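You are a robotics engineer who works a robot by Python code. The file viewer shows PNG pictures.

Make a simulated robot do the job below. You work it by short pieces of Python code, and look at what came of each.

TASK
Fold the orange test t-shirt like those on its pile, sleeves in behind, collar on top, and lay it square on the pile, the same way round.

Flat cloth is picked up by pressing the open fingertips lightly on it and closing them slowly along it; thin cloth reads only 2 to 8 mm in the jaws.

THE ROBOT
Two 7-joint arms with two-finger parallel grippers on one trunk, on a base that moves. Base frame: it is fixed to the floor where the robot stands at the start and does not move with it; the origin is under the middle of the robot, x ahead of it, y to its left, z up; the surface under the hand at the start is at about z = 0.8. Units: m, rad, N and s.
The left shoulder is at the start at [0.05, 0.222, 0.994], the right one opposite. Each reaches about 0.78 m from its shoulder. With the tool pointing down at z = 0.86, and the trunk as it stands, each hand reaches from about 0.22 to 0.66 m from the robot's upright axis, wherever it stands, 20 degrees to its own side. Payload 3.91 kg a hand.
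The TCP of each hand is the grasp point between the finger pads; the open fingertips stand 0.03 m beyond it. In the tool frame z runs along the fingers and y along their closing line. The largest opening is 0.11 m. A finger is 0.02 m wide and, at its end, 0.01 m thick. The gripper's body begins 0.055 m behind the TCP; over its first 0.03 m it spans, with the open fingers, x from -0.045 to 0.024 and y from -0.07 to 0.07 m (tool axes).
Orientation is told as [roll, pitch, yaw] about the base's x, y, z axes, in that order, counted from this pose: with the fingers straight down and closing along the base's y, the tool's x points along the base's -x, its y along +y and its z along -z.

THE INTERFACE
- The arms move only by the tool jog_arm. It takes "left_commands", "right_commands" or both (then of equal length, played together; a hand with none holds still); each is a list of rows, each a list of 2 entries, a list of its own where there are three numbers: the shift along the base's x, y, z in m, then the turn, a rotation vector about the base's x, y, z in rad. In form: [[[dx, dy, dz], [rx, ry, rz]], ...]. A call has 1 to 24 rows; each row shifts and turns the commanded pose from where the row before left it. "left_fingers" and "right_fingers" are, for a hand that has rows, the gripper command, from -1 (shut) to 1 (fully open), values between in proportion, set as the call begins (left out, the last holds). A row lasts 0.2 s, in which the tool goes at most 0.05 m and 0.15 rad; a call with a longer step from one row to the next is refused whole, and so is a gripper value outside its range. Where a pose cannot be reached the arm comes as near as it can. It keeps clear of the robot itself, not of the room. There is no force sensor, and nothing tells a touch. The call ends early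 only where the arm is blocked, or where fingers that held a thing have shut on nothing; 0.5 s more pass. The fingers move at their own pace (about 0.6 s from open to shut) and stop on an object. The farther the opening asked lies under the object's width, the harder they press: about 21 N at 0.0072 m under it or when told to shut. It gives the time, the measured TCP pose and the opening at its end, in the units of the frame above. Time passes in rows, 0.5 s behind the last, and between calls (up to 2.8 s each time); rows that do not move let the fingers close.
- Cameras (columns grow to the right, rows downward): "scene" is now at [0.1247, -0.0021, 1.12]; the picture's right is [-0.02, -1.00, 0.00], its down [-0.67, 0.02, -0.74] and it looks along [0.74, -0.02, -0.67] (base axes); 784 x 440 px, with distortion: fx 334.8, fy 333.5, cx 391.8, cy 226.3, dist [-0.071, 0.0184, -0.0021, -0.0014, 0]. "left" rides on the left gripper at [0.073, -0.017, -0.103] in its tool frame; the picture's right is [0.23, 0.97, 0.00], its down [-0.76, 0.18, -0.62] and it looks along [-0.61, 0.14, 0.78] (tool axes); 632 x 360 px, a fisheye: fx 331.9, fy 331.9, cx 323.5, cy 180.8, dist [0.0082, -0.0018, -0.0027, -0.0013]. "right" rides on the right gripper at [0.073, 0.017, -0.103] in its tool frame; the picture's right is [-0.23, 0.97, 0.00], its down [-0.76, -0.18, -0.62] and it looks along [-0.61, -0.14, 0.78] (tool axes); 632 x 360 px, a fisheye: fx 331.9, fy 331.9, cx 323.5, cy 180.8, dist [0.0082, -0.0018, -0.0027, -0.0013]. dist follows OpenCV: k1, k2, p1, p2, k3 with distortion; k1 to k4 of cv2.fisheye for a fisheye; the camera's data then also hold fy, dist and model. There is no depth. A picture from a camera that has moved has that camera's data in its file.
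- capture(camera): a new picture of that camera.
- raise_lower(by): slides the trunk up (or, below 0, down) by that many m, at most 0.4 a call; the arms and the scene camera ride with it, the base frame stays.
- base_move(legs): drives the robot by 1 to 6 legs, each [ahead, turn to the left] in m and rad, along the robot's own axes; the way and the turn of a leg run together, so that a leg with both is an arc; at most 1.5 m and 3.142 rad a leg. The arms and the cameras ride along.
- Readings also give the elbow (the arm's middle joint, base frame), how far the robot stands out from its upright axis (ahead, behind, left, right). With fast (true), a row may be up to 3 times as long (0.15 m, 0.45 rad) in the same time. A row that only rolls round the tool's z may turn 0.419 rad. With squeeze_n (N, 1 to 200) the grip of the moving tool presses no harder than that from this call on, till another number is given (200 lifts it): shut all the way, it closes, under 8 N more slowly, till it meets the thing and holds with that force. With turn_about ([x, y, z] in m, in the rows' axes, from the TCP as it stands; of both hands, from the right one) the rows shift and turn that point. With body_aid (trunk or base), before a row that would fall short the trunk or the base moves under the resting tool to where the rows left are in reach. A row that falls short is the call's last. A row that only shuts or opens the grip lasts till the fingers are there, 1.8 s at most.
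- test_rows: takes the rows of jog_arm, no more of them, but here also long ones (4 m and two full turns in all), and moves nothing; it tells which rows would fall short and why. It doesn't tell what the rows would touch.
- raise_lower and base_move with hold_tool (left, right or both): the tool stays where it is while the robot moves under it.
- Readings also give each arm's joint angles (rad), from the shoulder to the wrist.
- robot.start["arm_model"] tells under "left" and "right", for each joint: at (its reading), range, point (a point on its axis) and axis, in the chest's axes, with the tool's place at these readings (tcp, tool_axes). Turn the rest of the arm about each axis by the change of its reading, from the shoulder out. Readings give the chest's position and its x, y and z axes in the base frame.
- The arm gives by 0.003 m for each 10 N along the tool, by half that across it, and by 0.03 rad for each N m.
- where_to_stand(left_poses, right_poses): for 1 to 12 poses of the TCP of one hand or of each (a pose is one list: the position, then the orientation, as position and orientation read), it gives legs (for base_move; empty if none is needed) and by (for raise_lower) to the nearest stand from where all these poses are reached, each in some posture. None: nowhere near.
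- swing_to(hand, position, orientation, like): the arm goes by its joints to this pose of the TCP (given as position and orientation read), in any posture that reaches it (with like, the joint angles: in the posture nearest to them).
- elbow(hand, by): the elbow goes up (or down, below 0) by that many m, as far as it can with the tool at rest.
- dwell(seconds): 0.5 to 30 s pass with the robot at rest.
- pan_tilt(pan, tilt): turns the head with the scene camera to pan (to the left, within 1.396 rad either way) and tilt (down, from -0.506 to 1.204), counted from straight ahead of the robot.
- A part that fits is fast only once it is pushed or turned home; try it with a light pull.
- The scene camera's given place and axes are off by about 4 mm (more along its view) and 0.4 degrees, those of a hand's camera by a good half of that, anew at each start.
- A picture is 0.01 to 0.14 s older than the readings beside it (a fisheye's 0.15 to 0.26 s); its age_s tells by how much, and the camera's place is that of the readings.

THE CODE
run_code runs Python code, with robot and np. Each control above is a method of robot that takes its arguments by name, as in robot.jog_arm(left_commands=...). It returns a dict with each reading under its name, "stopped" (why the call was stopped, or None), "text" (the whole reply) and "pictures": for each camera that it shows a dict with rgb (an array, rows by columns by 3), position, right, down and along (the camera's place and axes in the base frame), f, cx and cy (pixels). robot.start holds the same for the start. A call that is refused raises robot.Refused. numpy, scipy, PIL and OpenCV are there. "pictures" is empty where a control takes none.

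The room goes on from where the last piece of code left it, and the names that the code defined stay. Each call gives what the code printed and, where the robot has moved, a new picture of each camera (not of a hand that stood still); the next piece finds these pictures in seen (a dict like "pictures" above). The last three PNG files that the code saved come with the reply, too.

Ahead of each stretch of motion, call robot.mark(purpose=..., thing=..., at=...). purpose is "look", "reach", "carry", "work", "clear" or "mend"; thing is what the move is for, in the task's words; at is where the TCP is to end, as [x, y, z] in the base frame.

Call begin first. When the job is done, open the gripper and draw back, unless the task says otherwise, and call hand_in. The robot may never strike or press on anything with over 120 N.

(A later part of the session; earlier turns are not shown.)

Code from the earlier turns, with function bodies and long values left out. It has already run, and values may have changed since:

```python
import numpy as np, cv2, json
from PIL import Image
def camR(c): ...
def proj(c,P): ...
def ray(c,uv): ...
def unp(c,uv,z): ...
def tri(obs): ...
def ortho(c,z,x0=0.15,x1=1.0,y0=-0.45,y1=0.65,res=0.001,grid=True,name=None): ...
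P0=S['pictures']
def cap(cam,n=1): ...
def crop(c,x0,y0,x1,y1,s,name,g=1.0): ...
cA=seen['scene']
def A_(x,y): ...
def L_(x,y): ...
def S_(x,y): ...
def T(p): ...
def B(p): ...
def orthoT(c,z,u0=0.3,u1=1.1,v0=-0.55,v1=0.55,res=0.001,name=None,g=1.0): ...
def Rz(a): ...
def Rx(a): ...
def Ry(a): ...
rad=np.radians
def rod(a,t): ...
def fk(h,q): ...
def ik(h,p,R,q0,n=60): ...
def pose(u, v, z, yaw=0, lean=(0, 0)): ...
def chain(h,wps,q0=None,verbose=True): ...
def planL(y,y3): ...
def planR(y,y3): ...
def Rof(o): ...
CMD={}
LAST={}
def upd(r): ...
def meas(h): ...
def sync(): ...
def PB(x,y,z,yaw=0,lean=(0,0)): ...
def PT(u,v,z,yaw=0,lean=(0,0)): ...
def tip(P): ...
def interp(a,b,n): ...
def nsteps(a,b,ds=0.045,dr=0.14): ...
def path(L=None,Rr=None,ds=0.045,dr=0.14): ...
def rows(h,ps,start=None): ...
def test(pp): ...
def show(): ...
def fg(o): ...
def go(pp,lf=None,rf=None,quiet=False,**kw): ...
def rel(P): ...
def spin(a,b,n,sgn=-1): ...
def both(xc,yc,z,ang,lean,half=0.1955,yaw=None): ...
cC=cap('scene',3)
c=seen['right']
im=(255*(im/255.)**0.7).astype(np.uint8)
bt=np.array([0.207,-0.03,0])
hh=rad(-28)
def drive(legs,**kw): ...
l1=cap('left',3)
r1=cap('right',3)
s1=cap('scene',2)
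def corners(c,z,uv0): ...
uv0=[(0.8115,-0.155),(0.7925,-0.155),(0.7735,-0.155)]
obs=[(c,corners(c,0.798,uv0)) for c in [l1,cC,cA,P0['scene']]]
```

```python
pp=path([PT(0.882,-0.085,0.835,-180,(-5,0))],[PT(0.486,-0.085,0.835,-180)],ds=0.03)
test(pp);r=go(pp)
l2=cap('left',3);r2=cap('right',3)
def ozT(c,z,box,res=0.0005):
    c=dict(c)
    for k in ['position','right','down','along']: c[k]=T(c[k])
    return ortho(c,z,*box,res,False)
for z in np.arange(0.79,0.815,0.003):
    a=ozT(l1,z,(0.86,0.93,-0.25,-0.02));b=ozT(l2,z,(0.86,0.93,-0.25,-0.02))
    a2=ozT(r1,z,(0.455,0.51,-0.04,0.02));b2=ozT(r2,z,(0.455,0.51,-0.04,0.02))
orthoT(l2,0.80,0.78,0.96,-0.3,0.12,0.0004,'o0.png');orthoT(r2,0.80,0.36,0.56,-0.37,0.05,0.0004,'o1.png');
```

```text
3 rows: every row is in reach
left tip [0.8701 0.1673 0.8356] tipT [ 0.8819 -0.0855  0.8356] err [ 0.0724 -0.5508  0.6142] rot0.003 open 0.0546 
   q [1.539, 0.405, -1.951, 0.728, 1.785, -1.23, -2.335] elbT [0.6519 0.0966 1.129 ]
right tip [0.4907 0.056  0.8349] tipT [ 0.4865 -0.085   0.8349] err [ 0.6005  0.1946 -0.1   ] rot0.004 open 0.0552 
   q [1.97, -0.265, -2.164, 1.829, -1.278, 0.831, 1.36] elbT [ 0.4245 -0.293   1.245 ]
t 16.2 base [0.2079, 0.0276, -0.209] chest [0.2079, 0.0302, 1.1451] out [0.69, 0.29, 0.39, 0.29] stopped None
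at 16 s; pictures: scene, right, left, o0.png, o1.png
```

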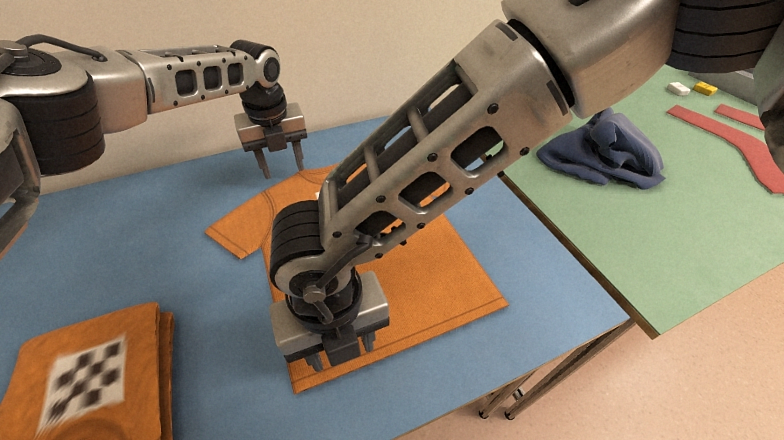

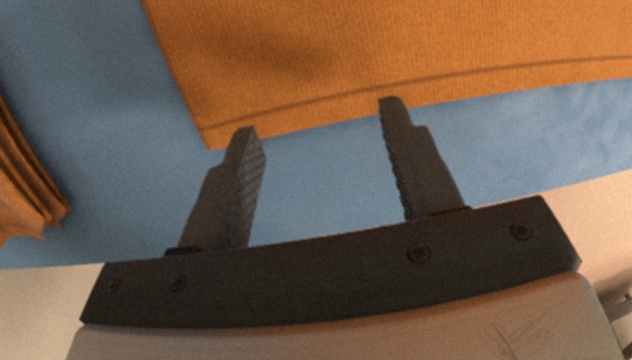

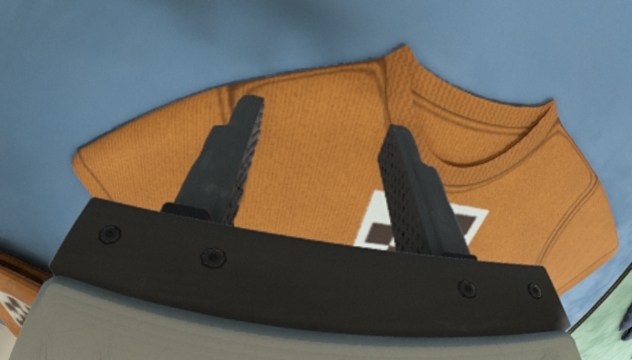

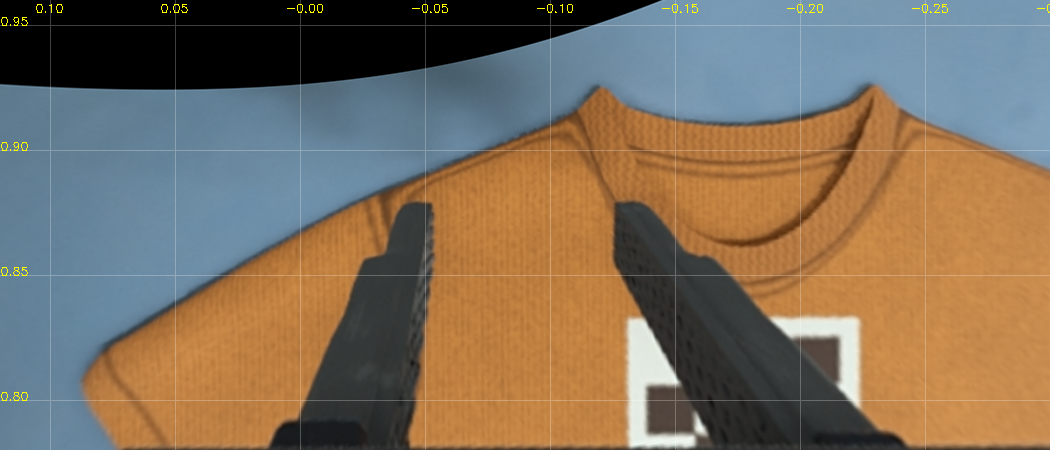

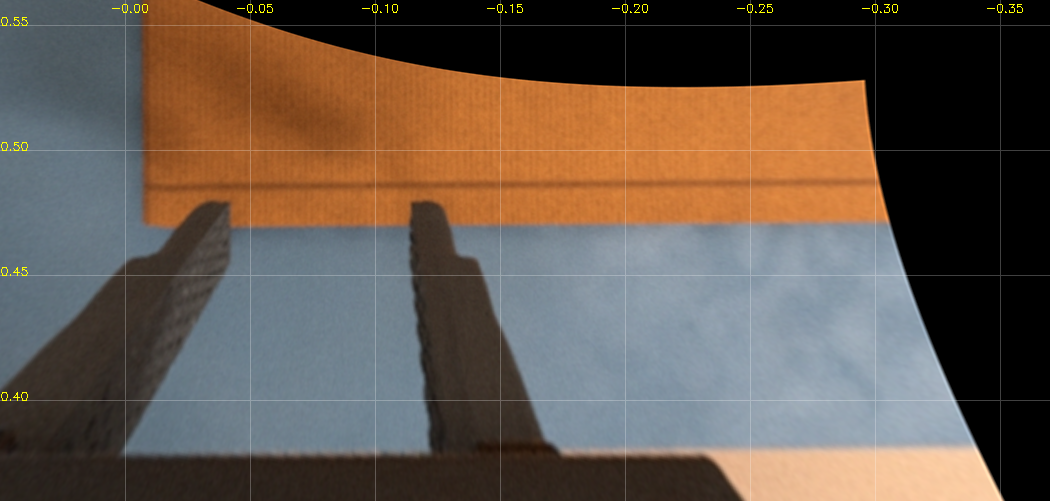

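```python
def ncc(a,b):
    a=a.astype(float);b=b.astype(float);a=a-a.mean((0,1));b=b-b.mean((0,1));return (a*b).sum()/np.sqrt((a*a).sum()*(b*b).sum())
def height(c1,c2,box,zs=np.arange(0.785,0.82,0.0005)):
    s=[ncc(ozT(c1,z,box),ozT(c2,z,box)) for z in zs];i=int(np.argmax(s));return round(zs[i],4),round(s[i],3)
print('table edge',height(r1,r2,(0.37,0.39,-0.32,-0.26)),height(r1,s1,(0.365,0.39,-0.32,-0.26)))
print('hem',height(r1,r2,(0.46,0.495,-0.28,-0.16)),'side',height(r1,r2,(0.48,0.54,-0.02,0.01)))
print('print',height(l1,l2,(0.79,0.84,-0.152,-0.115)),'sleeve',height(l1,l2,(0.79,0.85,0.04,0.11)),'far sleeve',height(l1,l2,(0.74,0.87,-0.36,-0.29)),'collar',height(l1,l2,(0.885,0.935,-0.26,-0.18)))
print('cross hem',height(r2,s1,(0.46,0.5,-0.28,-0.18)),height(r1,cC,(0.46,0.5,-0.03,0.01)),'cross collar',height(l2,cC,(0.85,0.935,-0.26,-0.18)),height(l1,cC,(0.745,0.84,-0.152,-0.115)),height(l1,cA,(0.745,0.84,-0.152,-0.115)))
```

```text
table edge (np.float64(0.798), np.float64(0.989)) (np.float64(0.816), np.float64(0.401))
hem (np.float64(0.8035), np.float64(0.992)) side (np.float64(0.794), np.float64(0.96))
print (np.float64(0.7995), np.float64(0.518)) sleeve (np.float64(0.794), np.float64(0.953)) far sleeve (np.float64(0.8195), np.float64(0.07)) collar (np.float64(0.8035), np.float64(0.98))
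cross hem (np.float64(0.8015), np.float64(0.902)) (np.float64(0.803), np.float64(0.94)) cross collar (np.float64(0.7985), np.float64(0.812)) (np.float64(0.802), np.float64(0.968)) (np.float64(0.8), np.float64(0.941))
at 16 s; pictures: none, as the robot has not moved
```

```python
pp=path([PT(0.882,-0.085,z,-180,(-5,0)) for z in (0.812,0.803,0.7995)],[PT(0.485,-0.085,z,-180) for z in (0.812,0.803,0.7995)],ds=0.03)
r=go(pp)
```

```text
left tip [0.8704 0.1673 0.8028] tipT [ 0.8822 -0.0857  0.8028] err [ 0.2724 -0.5508  3.3142] rot0.004 open 0.0546 
   q [1.466, 0.367, -1.948, 0.644, 1.787, -1.182, -2.372] elbT [0.6488 0.086  1.108 ]
right tip [0.4894 0.0554 0.8024] tipT [ 0.4851 -0.0853  0.8024] err [ 0.2596 -0.2226  2.9   ] rot0.002 open 0.0552 
   q [1.815, -0.244, -2.171, 1.794, -1.443, 0.885, 1.422] elbT [ 0.4337 -0.3041  1.203 ]
t 17.3 base [0.2079, 0.0276, -0.209] chest [0.2071, 0.03, 1.1448] out [0.69, 0.29, 0.38, 0.29] stopped None
at 17 s; pictures: scene, right, left
```

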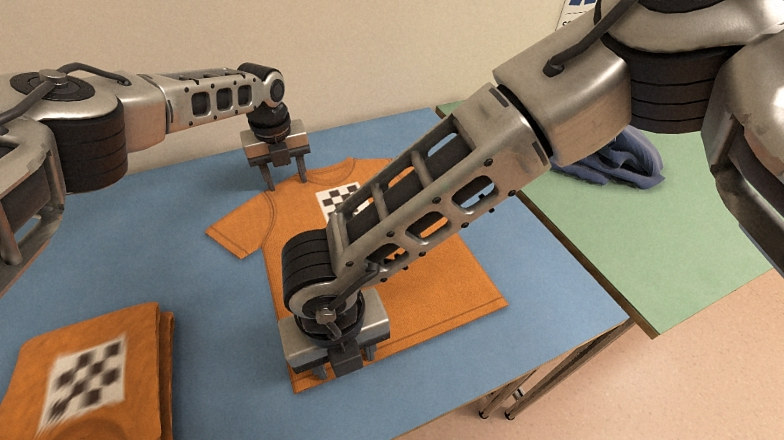

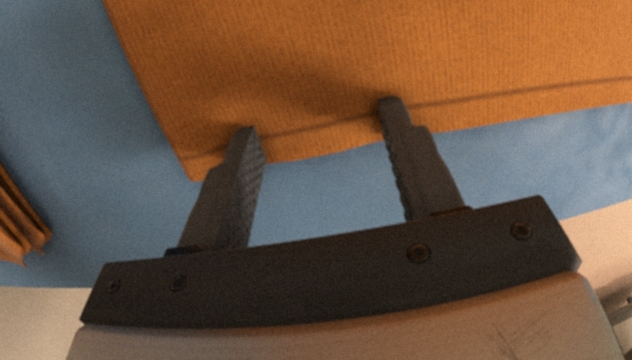

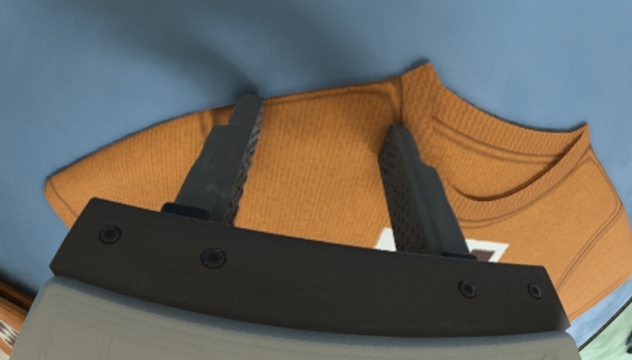

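```python
def hold(n=1,hs=('left','right')): return {h:[CMD[h]]*n for h in hs}
r=go(hold(1),lf=0,rf=0,squeeze_n=7.5)
```

```text
left tip [0.8707 0.1666 0.8029] tipT [ 0.8822 -0.0864  0.8029] err [ 0.4724 -1.1508  3.4142] rot0.007 open 0.0061 
   q [1.466, 0.372, -1.941, 0.651, 1.78, -1.18, -2.367] elbT [0.6481 0.0873 1.108 ]
right tip [0.49   0.0564 0.8025] tipT [ 0.486  -0.0844  0.8025] err [0.7596 0.6774 3.    ] rot0.005 open 0.0047 
   q [1.815, -0.243, -2.169, 1.796, -1.447, 0.881, 1.424] elbT [ 0.4334 -0.305   1.203 ]
t 21.5 base [0.2079, 0.0276, -0.209] chest [0.2073, 0.0299, 1.1446] out [0.69, 0.29, 0.38, 0.29] stopped None
at 22 s; pictures: scene, right, left
```

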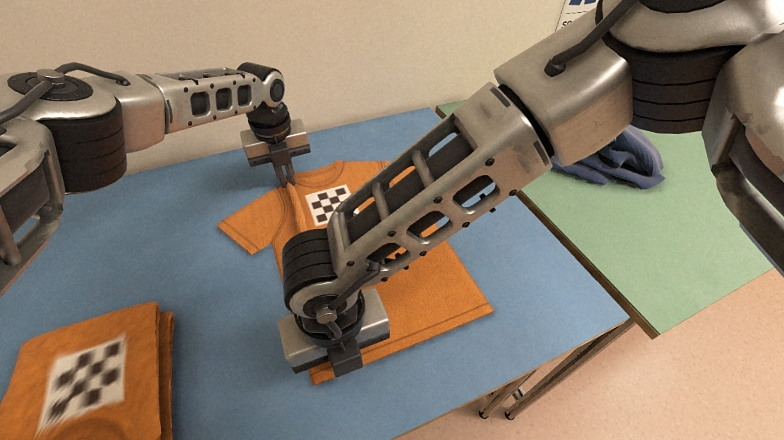

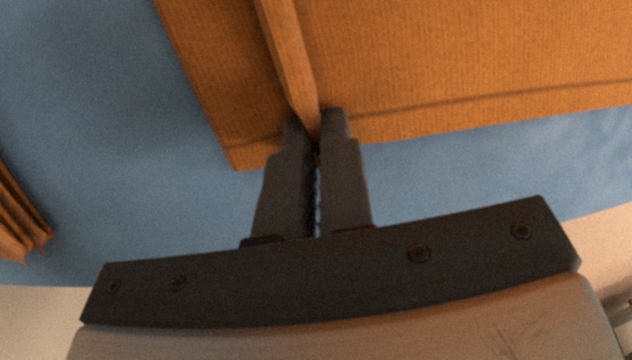

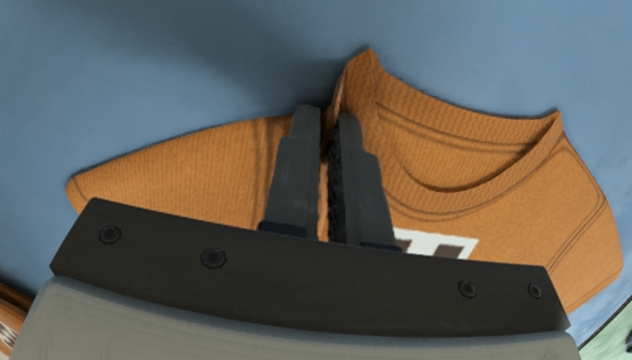

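```python
def frame():
    global FO,FR
    c=LAST['chest position'];ax=LAST['chest axes'][0];FO=np.array([c[0],c[1],0]);FR=Rz(np.arctan2(ax[1],ax[0]))
frame()
def PR(x,y,z,yaw=0,lean=(0,0)):
    p,R=pose(x,y,z,yaw,lean);return FO+FR@p,FR@R
def toR(p): return (np.array(p)-FO)@FR
ZT=0.80
def two(xc,yc,h,ang,lean=(0,0),half=0.2,leanL=None):
    d=np.array([np.cos(rad(ang)),np.sin(rad(ang))])*half
    return PR(xc+d[0],yc+d[1],ZT+h,ang-180,lean if leanL is None else leanL),PR(xc-d[0],yc-d[1],ZT+h,ang-180,lean)
def path2(seq,**k): return path([a for a,b in seq],[b for a,b in seq],**k)
a,b=toR(tip(CMD['left'])),toR(tip(CMD['right']));print(a,b,(a+b)/2,np.degrees(np.arctan2(*(a-b)[1::-1])))
c=(a+b)/2
robot.mark(purpose="work",thing="fold the left side and sleeve of the t-shirt in behind",at=two(.345,.06,.015,90)[0][0].tolist())
pp=path2([(CMD['left'],CMD['right']),two(c[0],c[1],.02,28.4,half=.199,leanL=(-4.5,-2.4)),two(c[0]+.005,c[1]-.025,.11,31,(0,0),leanL=(-5,-2))],ds=0.03)
test(pp)
r=go(pp,squeeze_n=16)
```

```text
[0.6198 0.2721 0.7995] [0.2705 0.0835 0.7995] [0.4452 0.1778 0.7995] 28.36707948672997
6 rows: every row is in reach
left tip [0.8684 0.1506 0.91  ] tipT [ 0.8756 -0.1011  0.91  ] err [ 0.1807 -0.9913  0.0324] rot0.005 open 0.0052 
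   q [1.681, 0.422, -1.934, 0.815, 1.803, -1.347, -2.238] elbT [0.6524 0.1017 1.169 ]
right tip [0.4902 0.0208 0.9103] tipT [ 0.476  -0.1186  0.9103] err [-0.2217 -0.2522  0.3   ] rot0.005 open 0.0047 
   q [1.986, 0.009, -1.939, 1.986, -1.304, 1.087, 1.297] elbT [ 0.3967 -0.3661  1.258 ]
t 23.2 base [0.2079, 0.0276, -0.209] chest [0.2083, 0.0302, 1.145] out [0.69, 0.29, 0.4, 0.29] stopped None
at 23 s; pictures: scene, right, left
```

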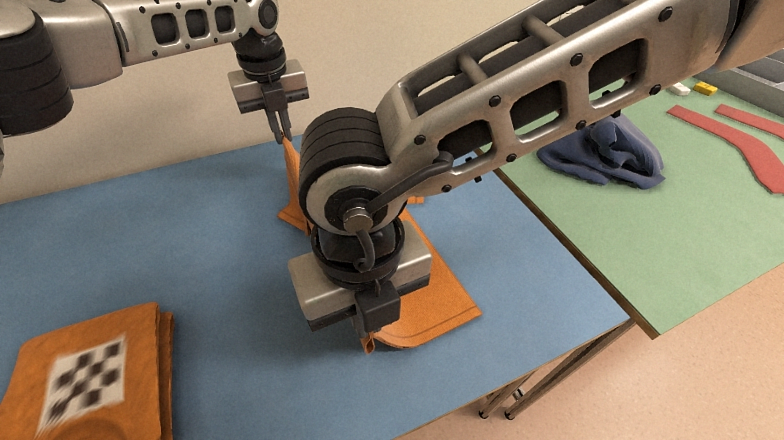

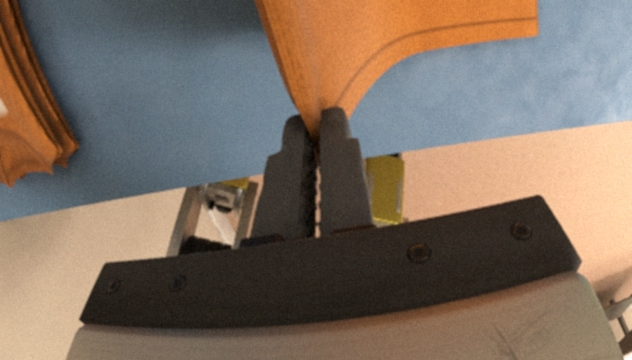

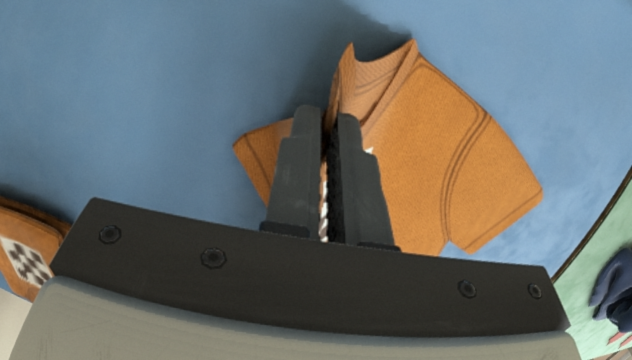

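```python
s=cap('scene',4);crop(s,330,270,490,370,8,'a.png',0.8)
```

```text
at 24 s; pictures: a.png
```

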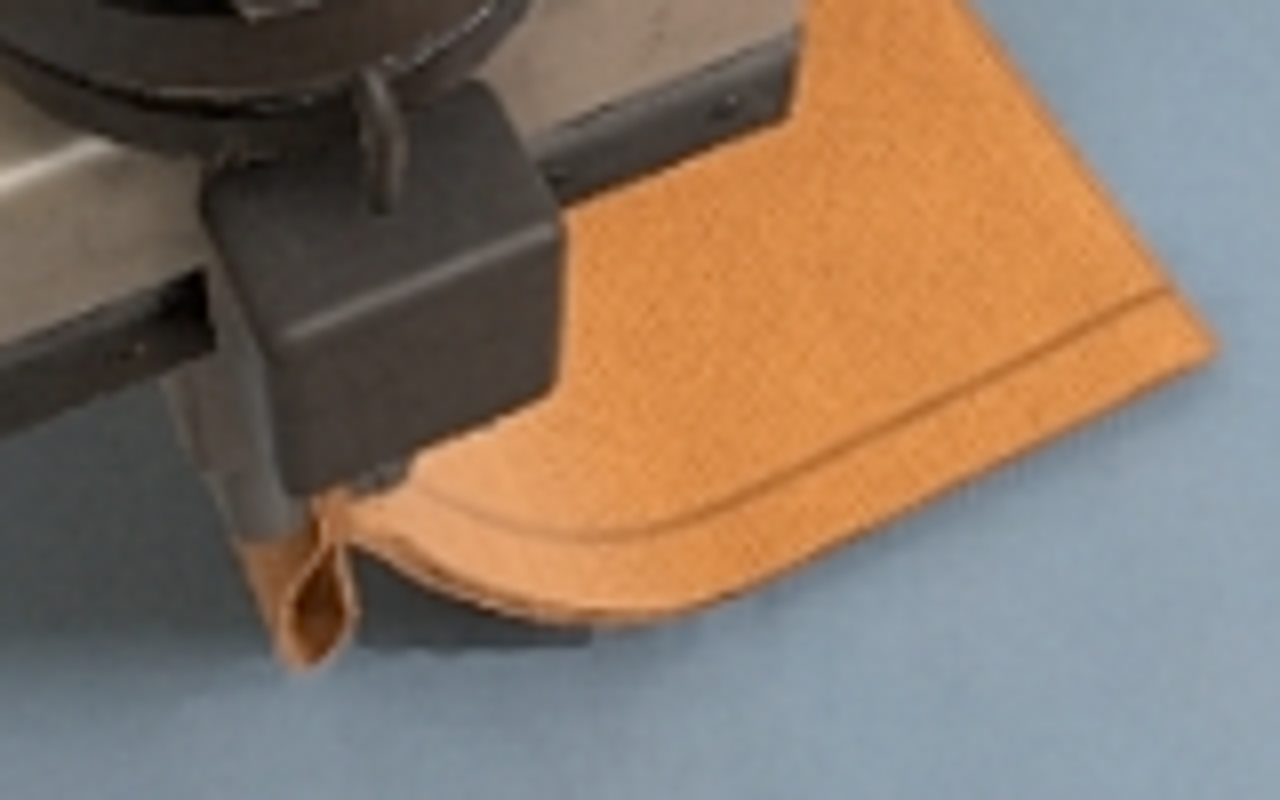

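```python
def tw(xc,yc,h,ang,L=0,half=0.2):
    n=np.array([-np.sin(rad(ang)),np.cos(rad(ang))])*L
    return two(xc,yc,h,ang,tuple(n),half)
seq=[tw(.455,.115,.22,42,4),tw(.49,.085,.31,57,14),tw(.56,.065,.36,73,27),tw(.64,.06,.365,86,35),tw(.705,.06,.35,90,38)]
pp=path2(seq,ds=0.04,dr=0.12)
full={h:pp[h][1::2]+[x[i] for x in [tw(.67,.06,.305,90,38),tw(.54,.06,.175,90,36),tw(.40,.06,.04,90,32),tw(.362,.06,.012,90,30)]] for i,h in enumerate(['left','right'])}
test(pp);test(full)
```

```text
18 rows: every row is in reach
13 rows: every row is in reach
at 24 s; pictures: scene
```

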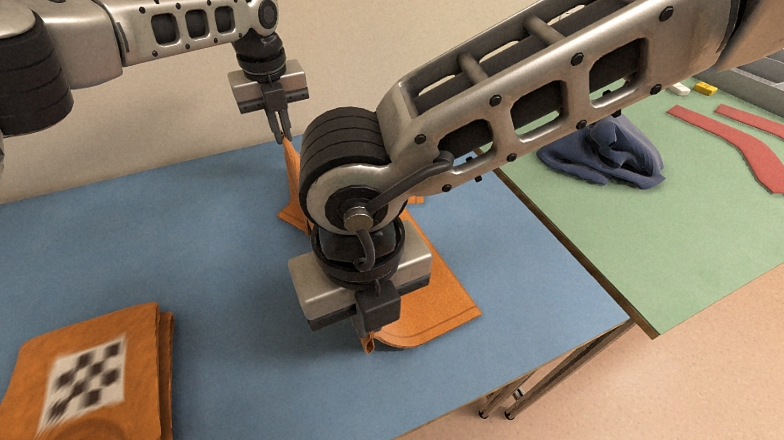

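```python
r=go(pp)
```

```text
left tip [0.9511 0.1374 1.1502] tipT [ 0.9511 -0.1372  1.1502] err [ 0.1318 -1.0367  0.1597] rot0.005 open 0.0047 
   q [2.023, 0.468, -1.871, 0.852, 1.689, -1.145, -1.18] elbT [0.6325 0.1263 1.259 ]
right tip [ 0.8676 -0.253   1.1497] tipT [ 0.7606 -0.488   1.1497] err [-0.5113 -0.0913 -0.3403] rot0.002 open 0.0044 
   q [1.972, 0.243, -1.751, 0.806, -1.59, 1.22, -0.981] elbT [ 0.3607 -0.4243  1.256 ]
t 27.8 base [0.2078, 0.0276, -0.209] chest [0.2079, 0.0301, 1.1446] out [0.72, 0.29, 0.41, 0.34] stopped None
at 28 s; pictures: scene, right, left
```

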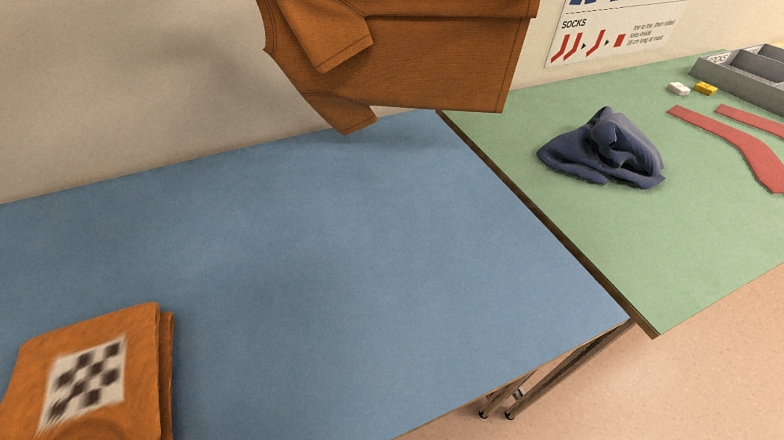

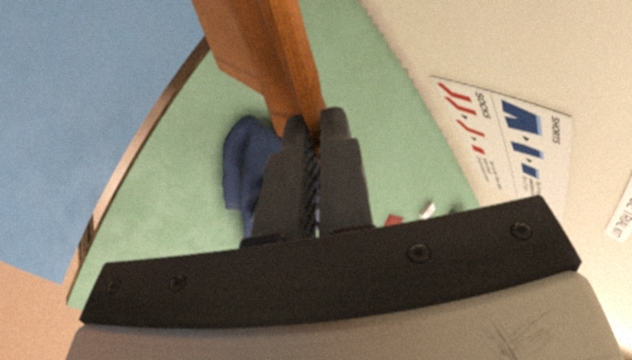

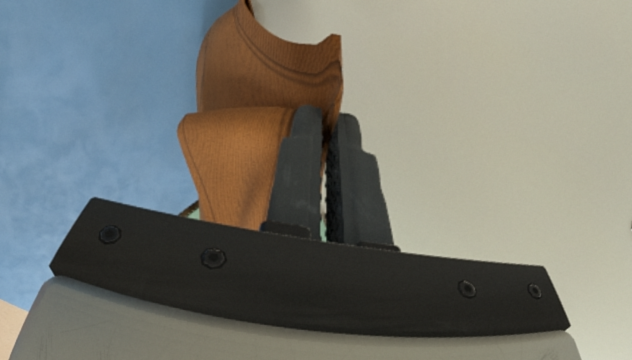

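```python
seq=[tw(.67,.06,.305,90,38),tw(.54,.06,.178,90,36),tw(.405,.06,.045,90,32),tw(.365,.06,.014,90,30)]
pp=path2(seq,ds=0.03);print(len(pp['left']))
r=go(pp)
def orthoR(c,z,x0=0.25,x1=0.8,y0=-0.3,y1=0.42,res=0.0006,name=None,g=1.0):
    c=dict(c);c['position']=toR(c['position'])
    for k in ['right','down','along']: c[k]=np.array(c[k])@FR
    if g!=1: c['rgb']=(255*(c['rgb']/255.)**g).astype(np.uint8)
    return ortho(c,z,x0,x1,y0,y1,res,True,name)
s=cap('scene',2);orthoR(s,0.805,name='o0.png');
```

```text
18
left tip [0.6186 0.207  0.8137] tipT [0.6519 0.0236 0.8137] err [ 0.3807 -1.6623 -0.2808] rot0.005 open 0.0047 
   q [1.525, 1.26, -2.173, 2.398, 0.478, -1.056, -0.056] elbT [0.5831 0.3369 1.127 ]
right tip [ 0.535  -0.1834  0.814 ] tipT [ 0.4613 -0.3272  0.814 ] err [-0.3624 -0.8168  0.0192] rot0.003 open 0.0044 
   q [1.569, 0.684, -2.196, 2.36, -2.573, 1.307, 0.396] elbT [ 0.2748 -0.5178  1.132 ]
t 34.7 base [0.2079, 0.0276, -0.209] chest [0.2082, 0.0301, 1.1435] out [0.38, 0.29, 0.57, 0.47] stopped None
at 35 s; pictures: scene, right, left, o0.png
```

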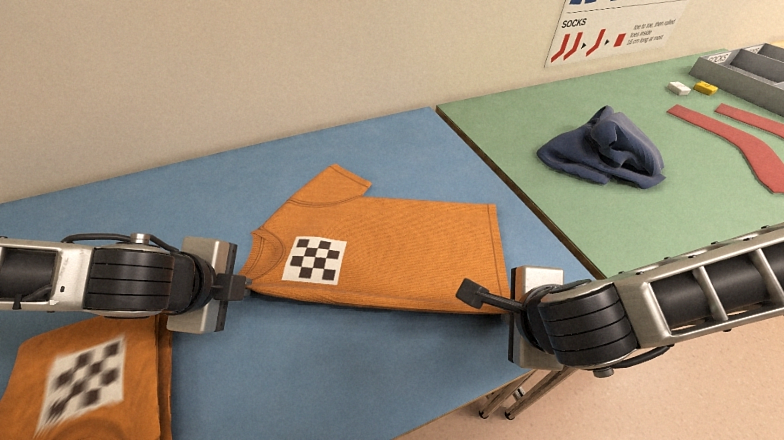

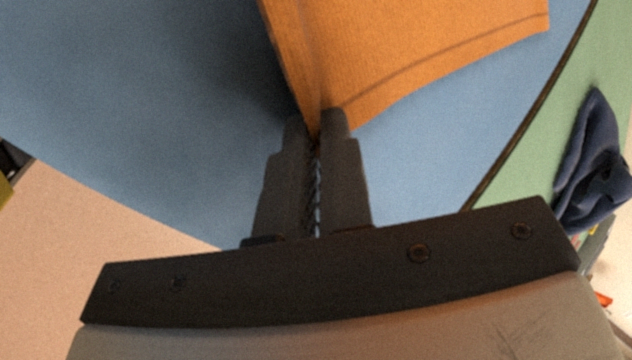

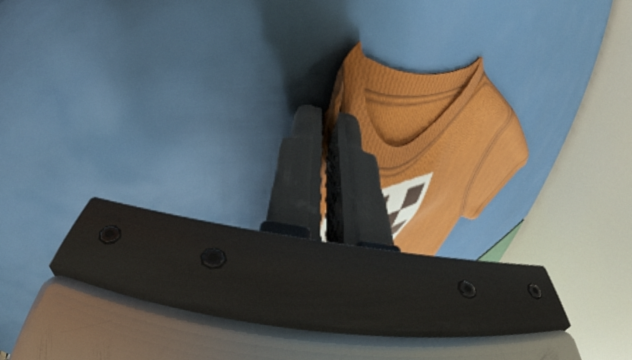

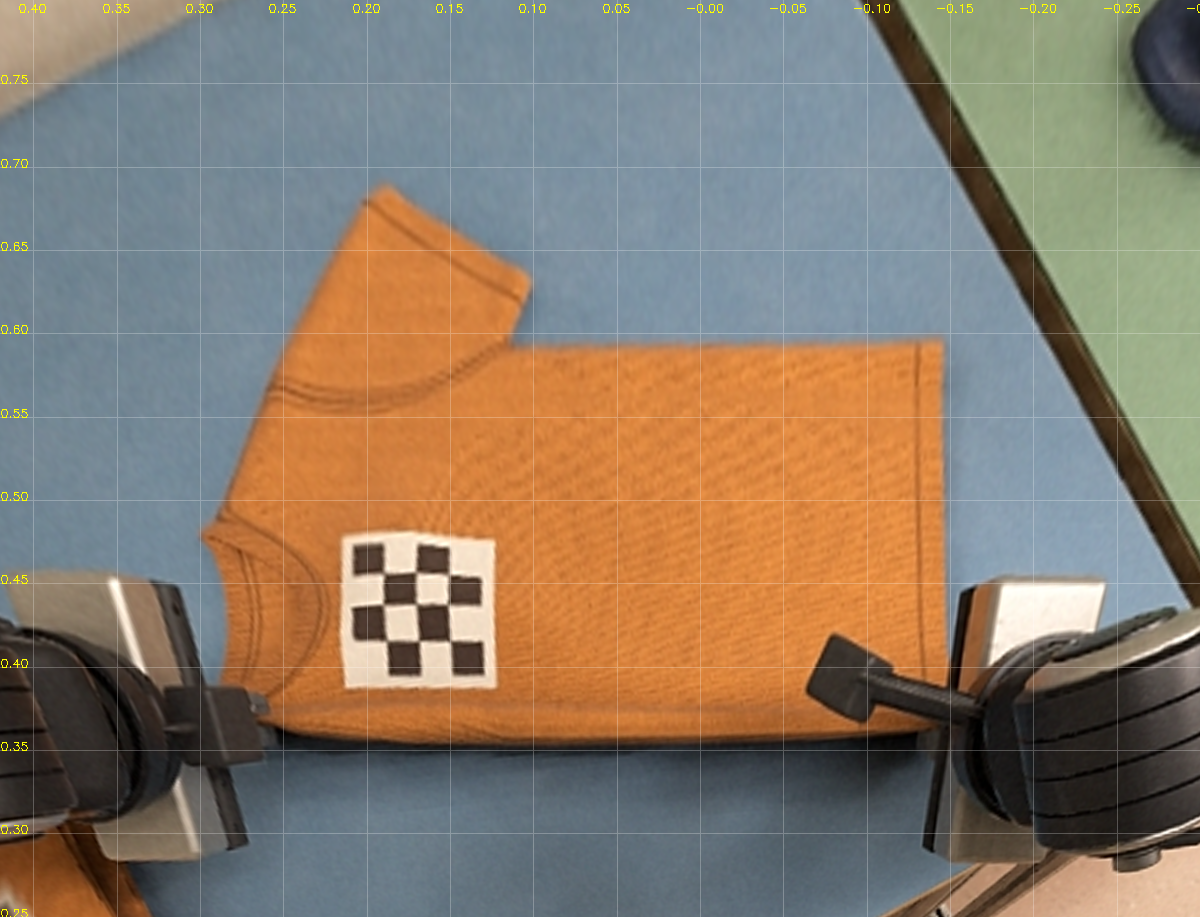

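```python
robot.mark(purpose="clear",thing="the first fold of the t-shirt",at=tw(.35,.06,.06,90,20)[0][0].tolist())
pp=path2([tw(.355,.06,.03,90,27),tw(.35,.06,.06,90,20),tw(.41,.06,.075,90,10),tw(.50,.06,.06,90,0)],ds=0.04)
test(pp)
r=go(hold(1),lf=0.026,rf=0.026,quiet=True)
n1=3
r=go({h:pp[h][:n1] for h in pp},lf=0.035,rf=0.035,quiet=True)
robot.mark(purpose="reach",thing="the right fold line of the t-shirt",at=tw(.516,.06,0,90,0)[0][0].tolist())
r=go({h:pp[h][n1:] for h in pp},lf=0.055,rf=0.055)
s=cap('scene',2);orthoR(s,0.807,name='o0.png');
```

```text
7 rows: every row is in reach
left tip [0.7501 0.1795 0.8604] tipT [ 0.7702 -0.0399  0.8604] err [-0.1739 -1.3284  0.4   ] rot0.005 open 0.0547 
   q [1.682, 0.78, -1.955, 1.501, 1.677, -1.274, -0.887] elbT [0.6483 0.2082 1.162 ]
right tip [ 0.6663 -0.211   0.8603] tipT [ 0.5794 -0.3908  0.8603] err [-1.2169 -0.5829  0.3   ] rot0.003 open 0.0554 
   q [1.676, 0.508, -1.944, 1.477, -1.44, 1.258, -0.641] elbT [ 0.3216 -0.4899  1.166 ]
t 38.5 base [0.2078, 0.0276, -0.209] chest [0.2079, 0.0301, 1.1446] out [0.56, 0.29, 0.49, 0.42] stopped None
at 39 s; pictures: scene, right, left, o0.png
```

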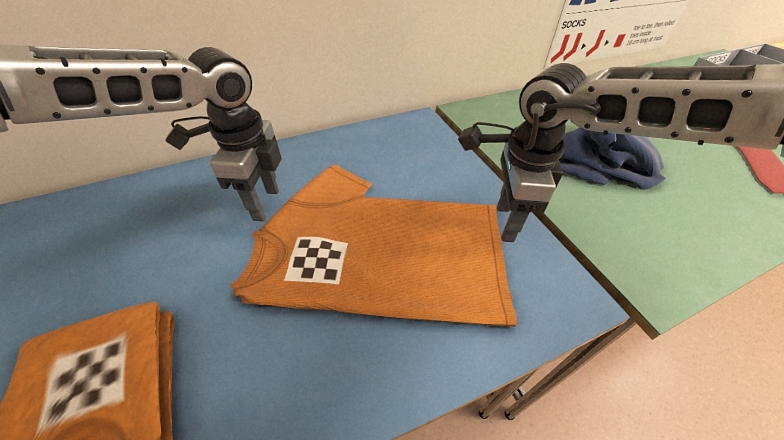

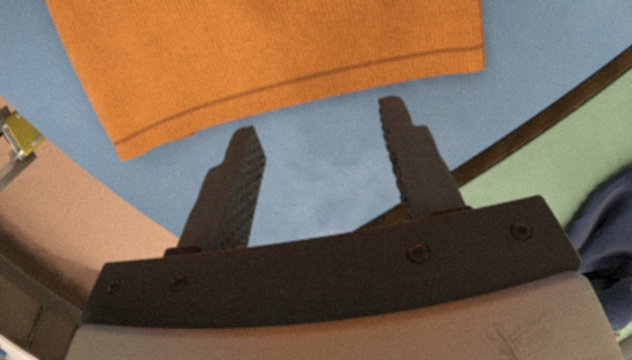

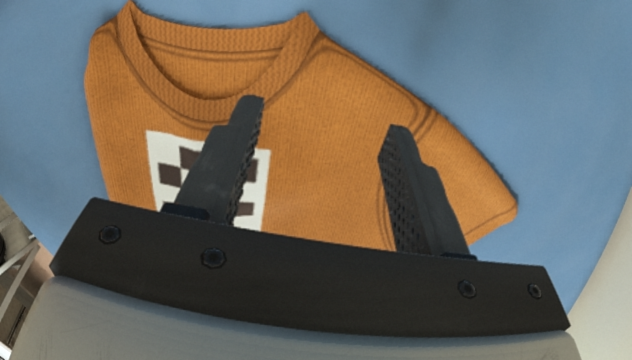

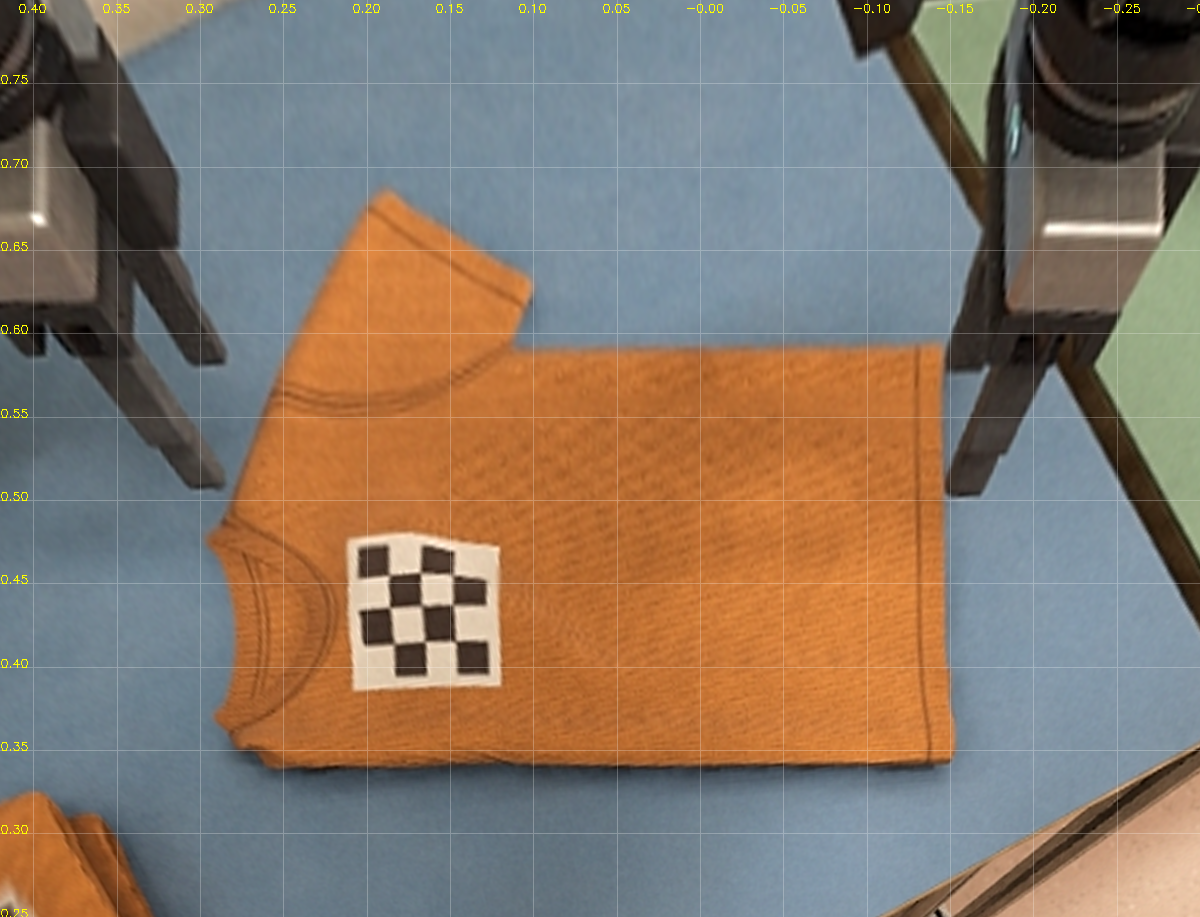

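```python
l3=cap('left',2);r3=cap('right',2)
orthoR(l3,0.805,0.3,0.72,0.1,0.34,0.0004,'o0.png');orthoR(r3,0.805,0.3,0.65,-0.2,-0.03,0.0004,'o1.png');
crop(s,220,220,530,340,5,'a.png',0.8)
```

```text
at 39 s; pictures: o0.png, o1.png, a.png
```

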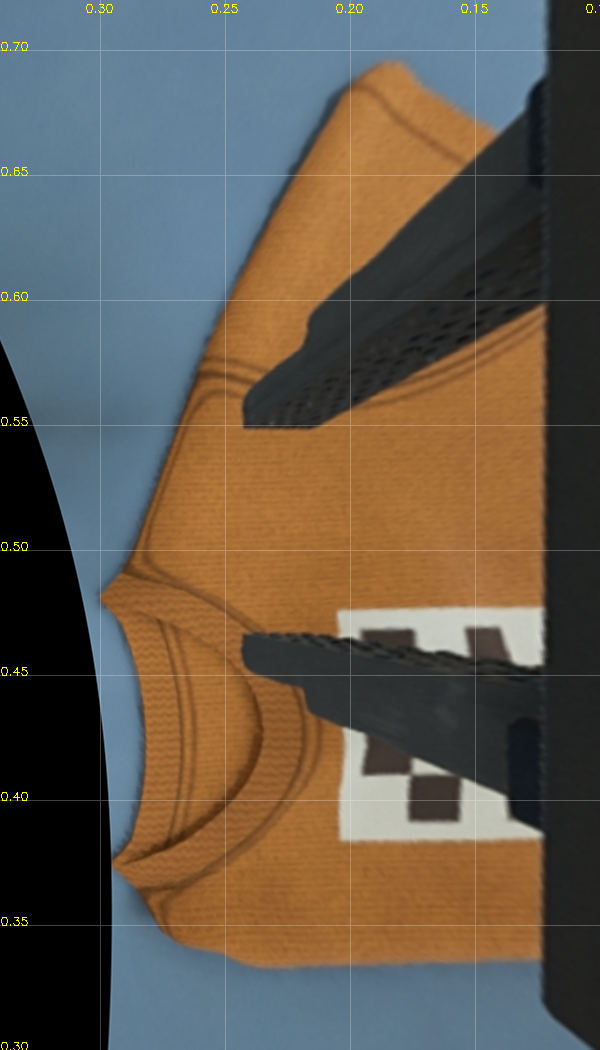

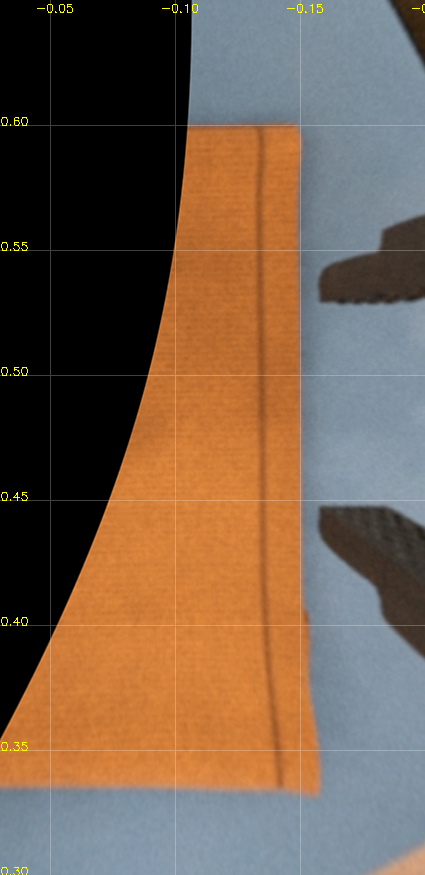

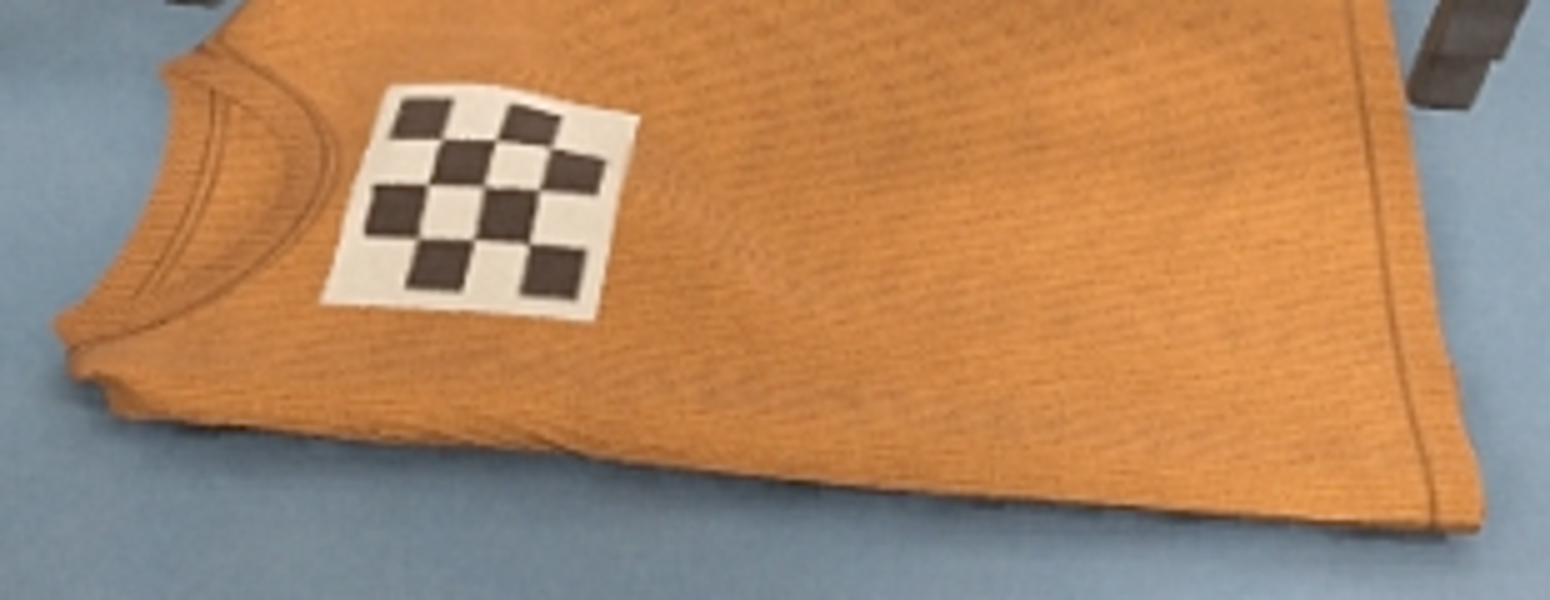

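```python
def t2(x,h,L=0,dh=0,yl=0.258,yr=-0.134): return PR(x-.001,yl,ZT+h+dh,-90,(L,0)),PR(x+.001,yr,ZT+h-dh,-90,(L,0))
pp=path2([t2(.52,.025),t2(.52,.006),t2(.52,-.0003)],ds=0.045)
r=go(pp)
```

```text
left tip [0.7691 0.1732 0.8022] tipT [ 0.7866 -0.0514  0.8022] err [ 0.551  -1.7407  2.5   ] rot0.003 open 0.0548 
   q [1.539, 0.688, -1.946, 1.325, 1.646, -1.18, -0.946] elbT [0.6528 0.1808 1.13  ]
right tip [ 0.6891 -0.2098  0.8024] tipT [ 0.6017 -0.3961  0.8024] err [-0.3039 -0.9084  2.7   ] rot0.005 open 0.0554 
   q [1.543, 0.41, -1.958, 1.279, -1.477, 1.178, -0.716] elbT [ 0.3447 -0.4717  1.129 ]
t 39.4 base [0.2079, 0.0276, -0.209] chest [0.2072, 0.0302, 1.1449] out [0.58, 0.29, 0.47, 0.4] stopped None
at 39 s; pictures: scene, right, left
```

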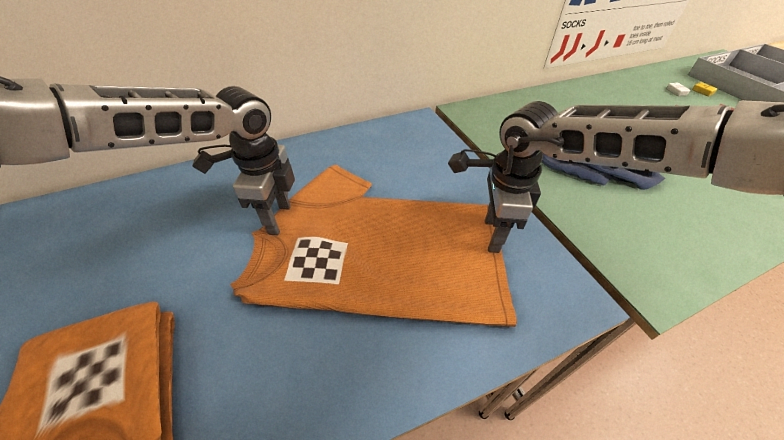

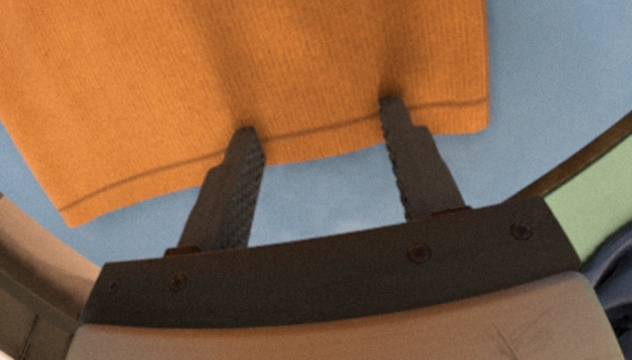

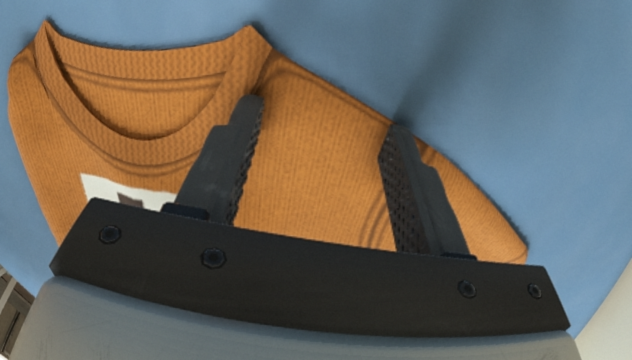

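```python
pp=path2([t2(.52-.024*k/5,-.0003) for k in range(1,6)]+[t2(.496,-.0003)]*2)
r=go(pp,lf=0,rf=0,squeeze_n=7.5)
```

```text
left tip [0.7456 0.1779 0.8022] tipT [ 0.7655 -0.0402  0.8022] err [ 0.5317 -2.0061  2.5   ] rot0.004 open 0.0194 
   q [1.573, 0.742, -2.002, 1.456, 1.623, -1.145, -0.867] elbT [0.6513 0.1969 1.14  ]
right tip [ 0.6654 -0.2045  0.8024] tipT [ 0.5804 -0.3843  0.8024] err [-0.5232 -0.4738  2.7   ] rot0.004 open 0.0212 
   q [1.567, 0.456, -1.993, 1.414, -1.504, 1.148, -0.625] elbT [ 0.3346 -0.4813  1.138 ]
t 42.0 base [0.2079, 0.0276, -0.209] chest [0.2073, 0.03, 1.1474] out [0.55, 0.29, 0.48, 0.41] stopped None
at 42 s; pictures: scene, right, left
```

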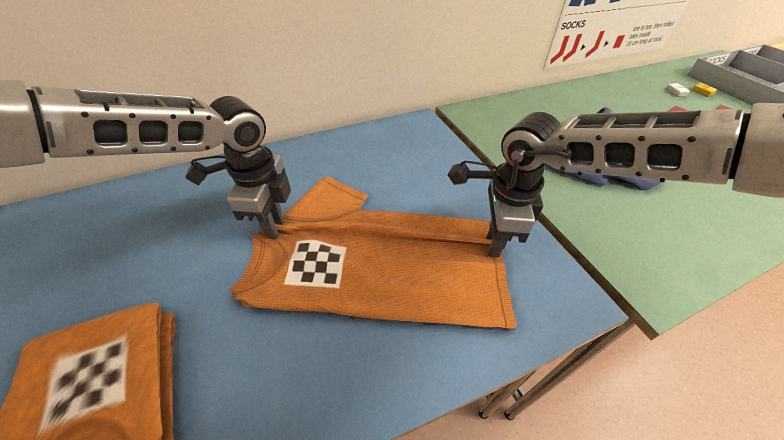

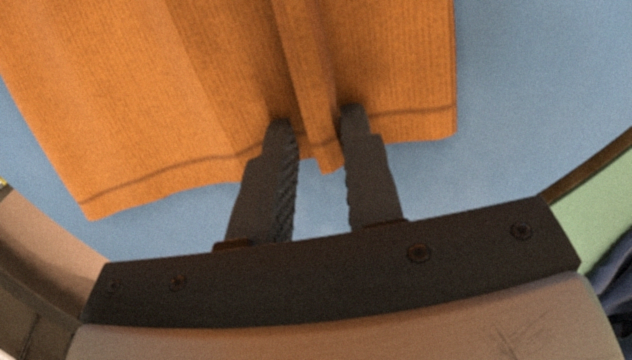

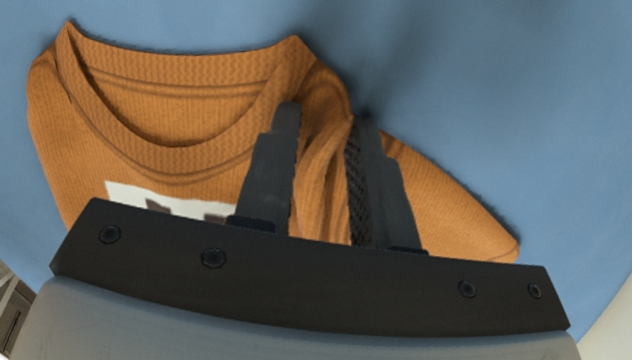

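```python
r=go(hold(1),lf=0,rf=0)
```

```text
left tip [0.7458 0.1778 0.8023] tipT [ 0.7656 -0.0403  0.8023] err [ 0.7317 -1.9061  2.6   ] rot0.006 open 0.0053 
   q [1.571, 0.745, -1.997, 1.454, 1.627, -1.141, -0.874] elbT [0.6506 0.1981 1.139 ]
right tip [ 0.6658 -0.2046  0.8024] tipT [ 0.5808 -0.3845  0.8024] err [-0.1232 -0.6738  2.7   ] rot0.006 open 0.0043 
   q [1.564, 0.457, -1.991, 1.41, -1.503, 1.148, -0.634] elbT [ 0.3336 -0.481   1.138 ]
t 44.0 base [0.2079, 0.0276, -0.209] chest [0.2072, 0.0301, 1.1474] out [0.55, 0.29, 0.48, 0.41] stopped None
at 44 s; pictures: scene, right, left
```

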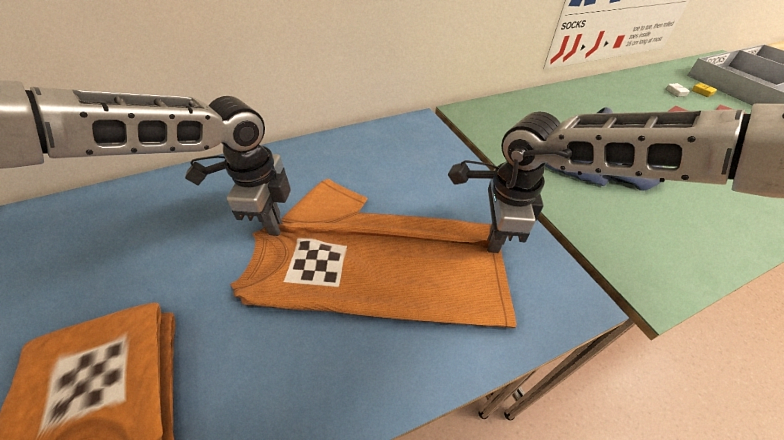

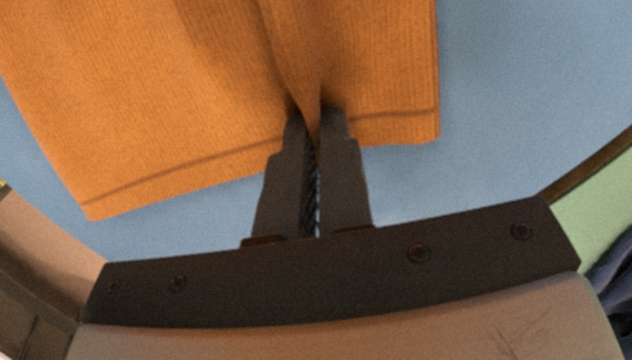

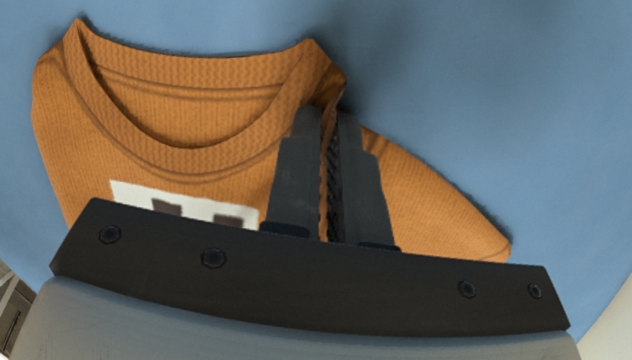

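```python
robot.mark(purpose="work",thing="fold the right side and sleeve of the t-shirt in behind",at=t2(.492,.014,25)[0][0].tolist())
def t3(x,h,L=0,dh=0): return t2(x,h,L,dh,0.259,-0.135)
seq=[(CMD['left'],CMD['right']),t3(.492,.018),t3(.465,.055),t3(.425,.098,0,.002),t3(.38,.135,0,.005),t3(.342,.152,0,.008)]
pp=path2(seq,ds=0.03);test(pp)
r=go(pp,squeeze_n=16)
```

```text
12 rows: every row is in reach
left tip [0.5948 0.2117 0.9597] tipT [0.6304 0.0348 0.9597] err [ 0.1929 -1.1459 -0.3   ] rot0.004 open 0.0044 
   q [1.983, 1.185, -1.899, 2.229, 1.723, -1.524, -0.555] elbT [0.5919 0.3207 1.19  ]
right tip [ 0.5146 -0.1745  0.944 ] tipT [ 0.4443 -0.3129  0.944 ] err [-0.3483 -1.4568  0.    ] rot0.005 open 0.0038 
   q [1.941, 0.747, -1.904, 2.187, -1.391, 1.353, -0.197] elbT [ 0.2485 -0.5184  1.222 ]
t 47.1 base [0.2079, 0.0276, -0.209] chest [0.2082, 0.03, 1.1443] out [0.4, 0.29, 0.56, 0.48] stopped None
at 47 s; pictures: scene, right, left
```

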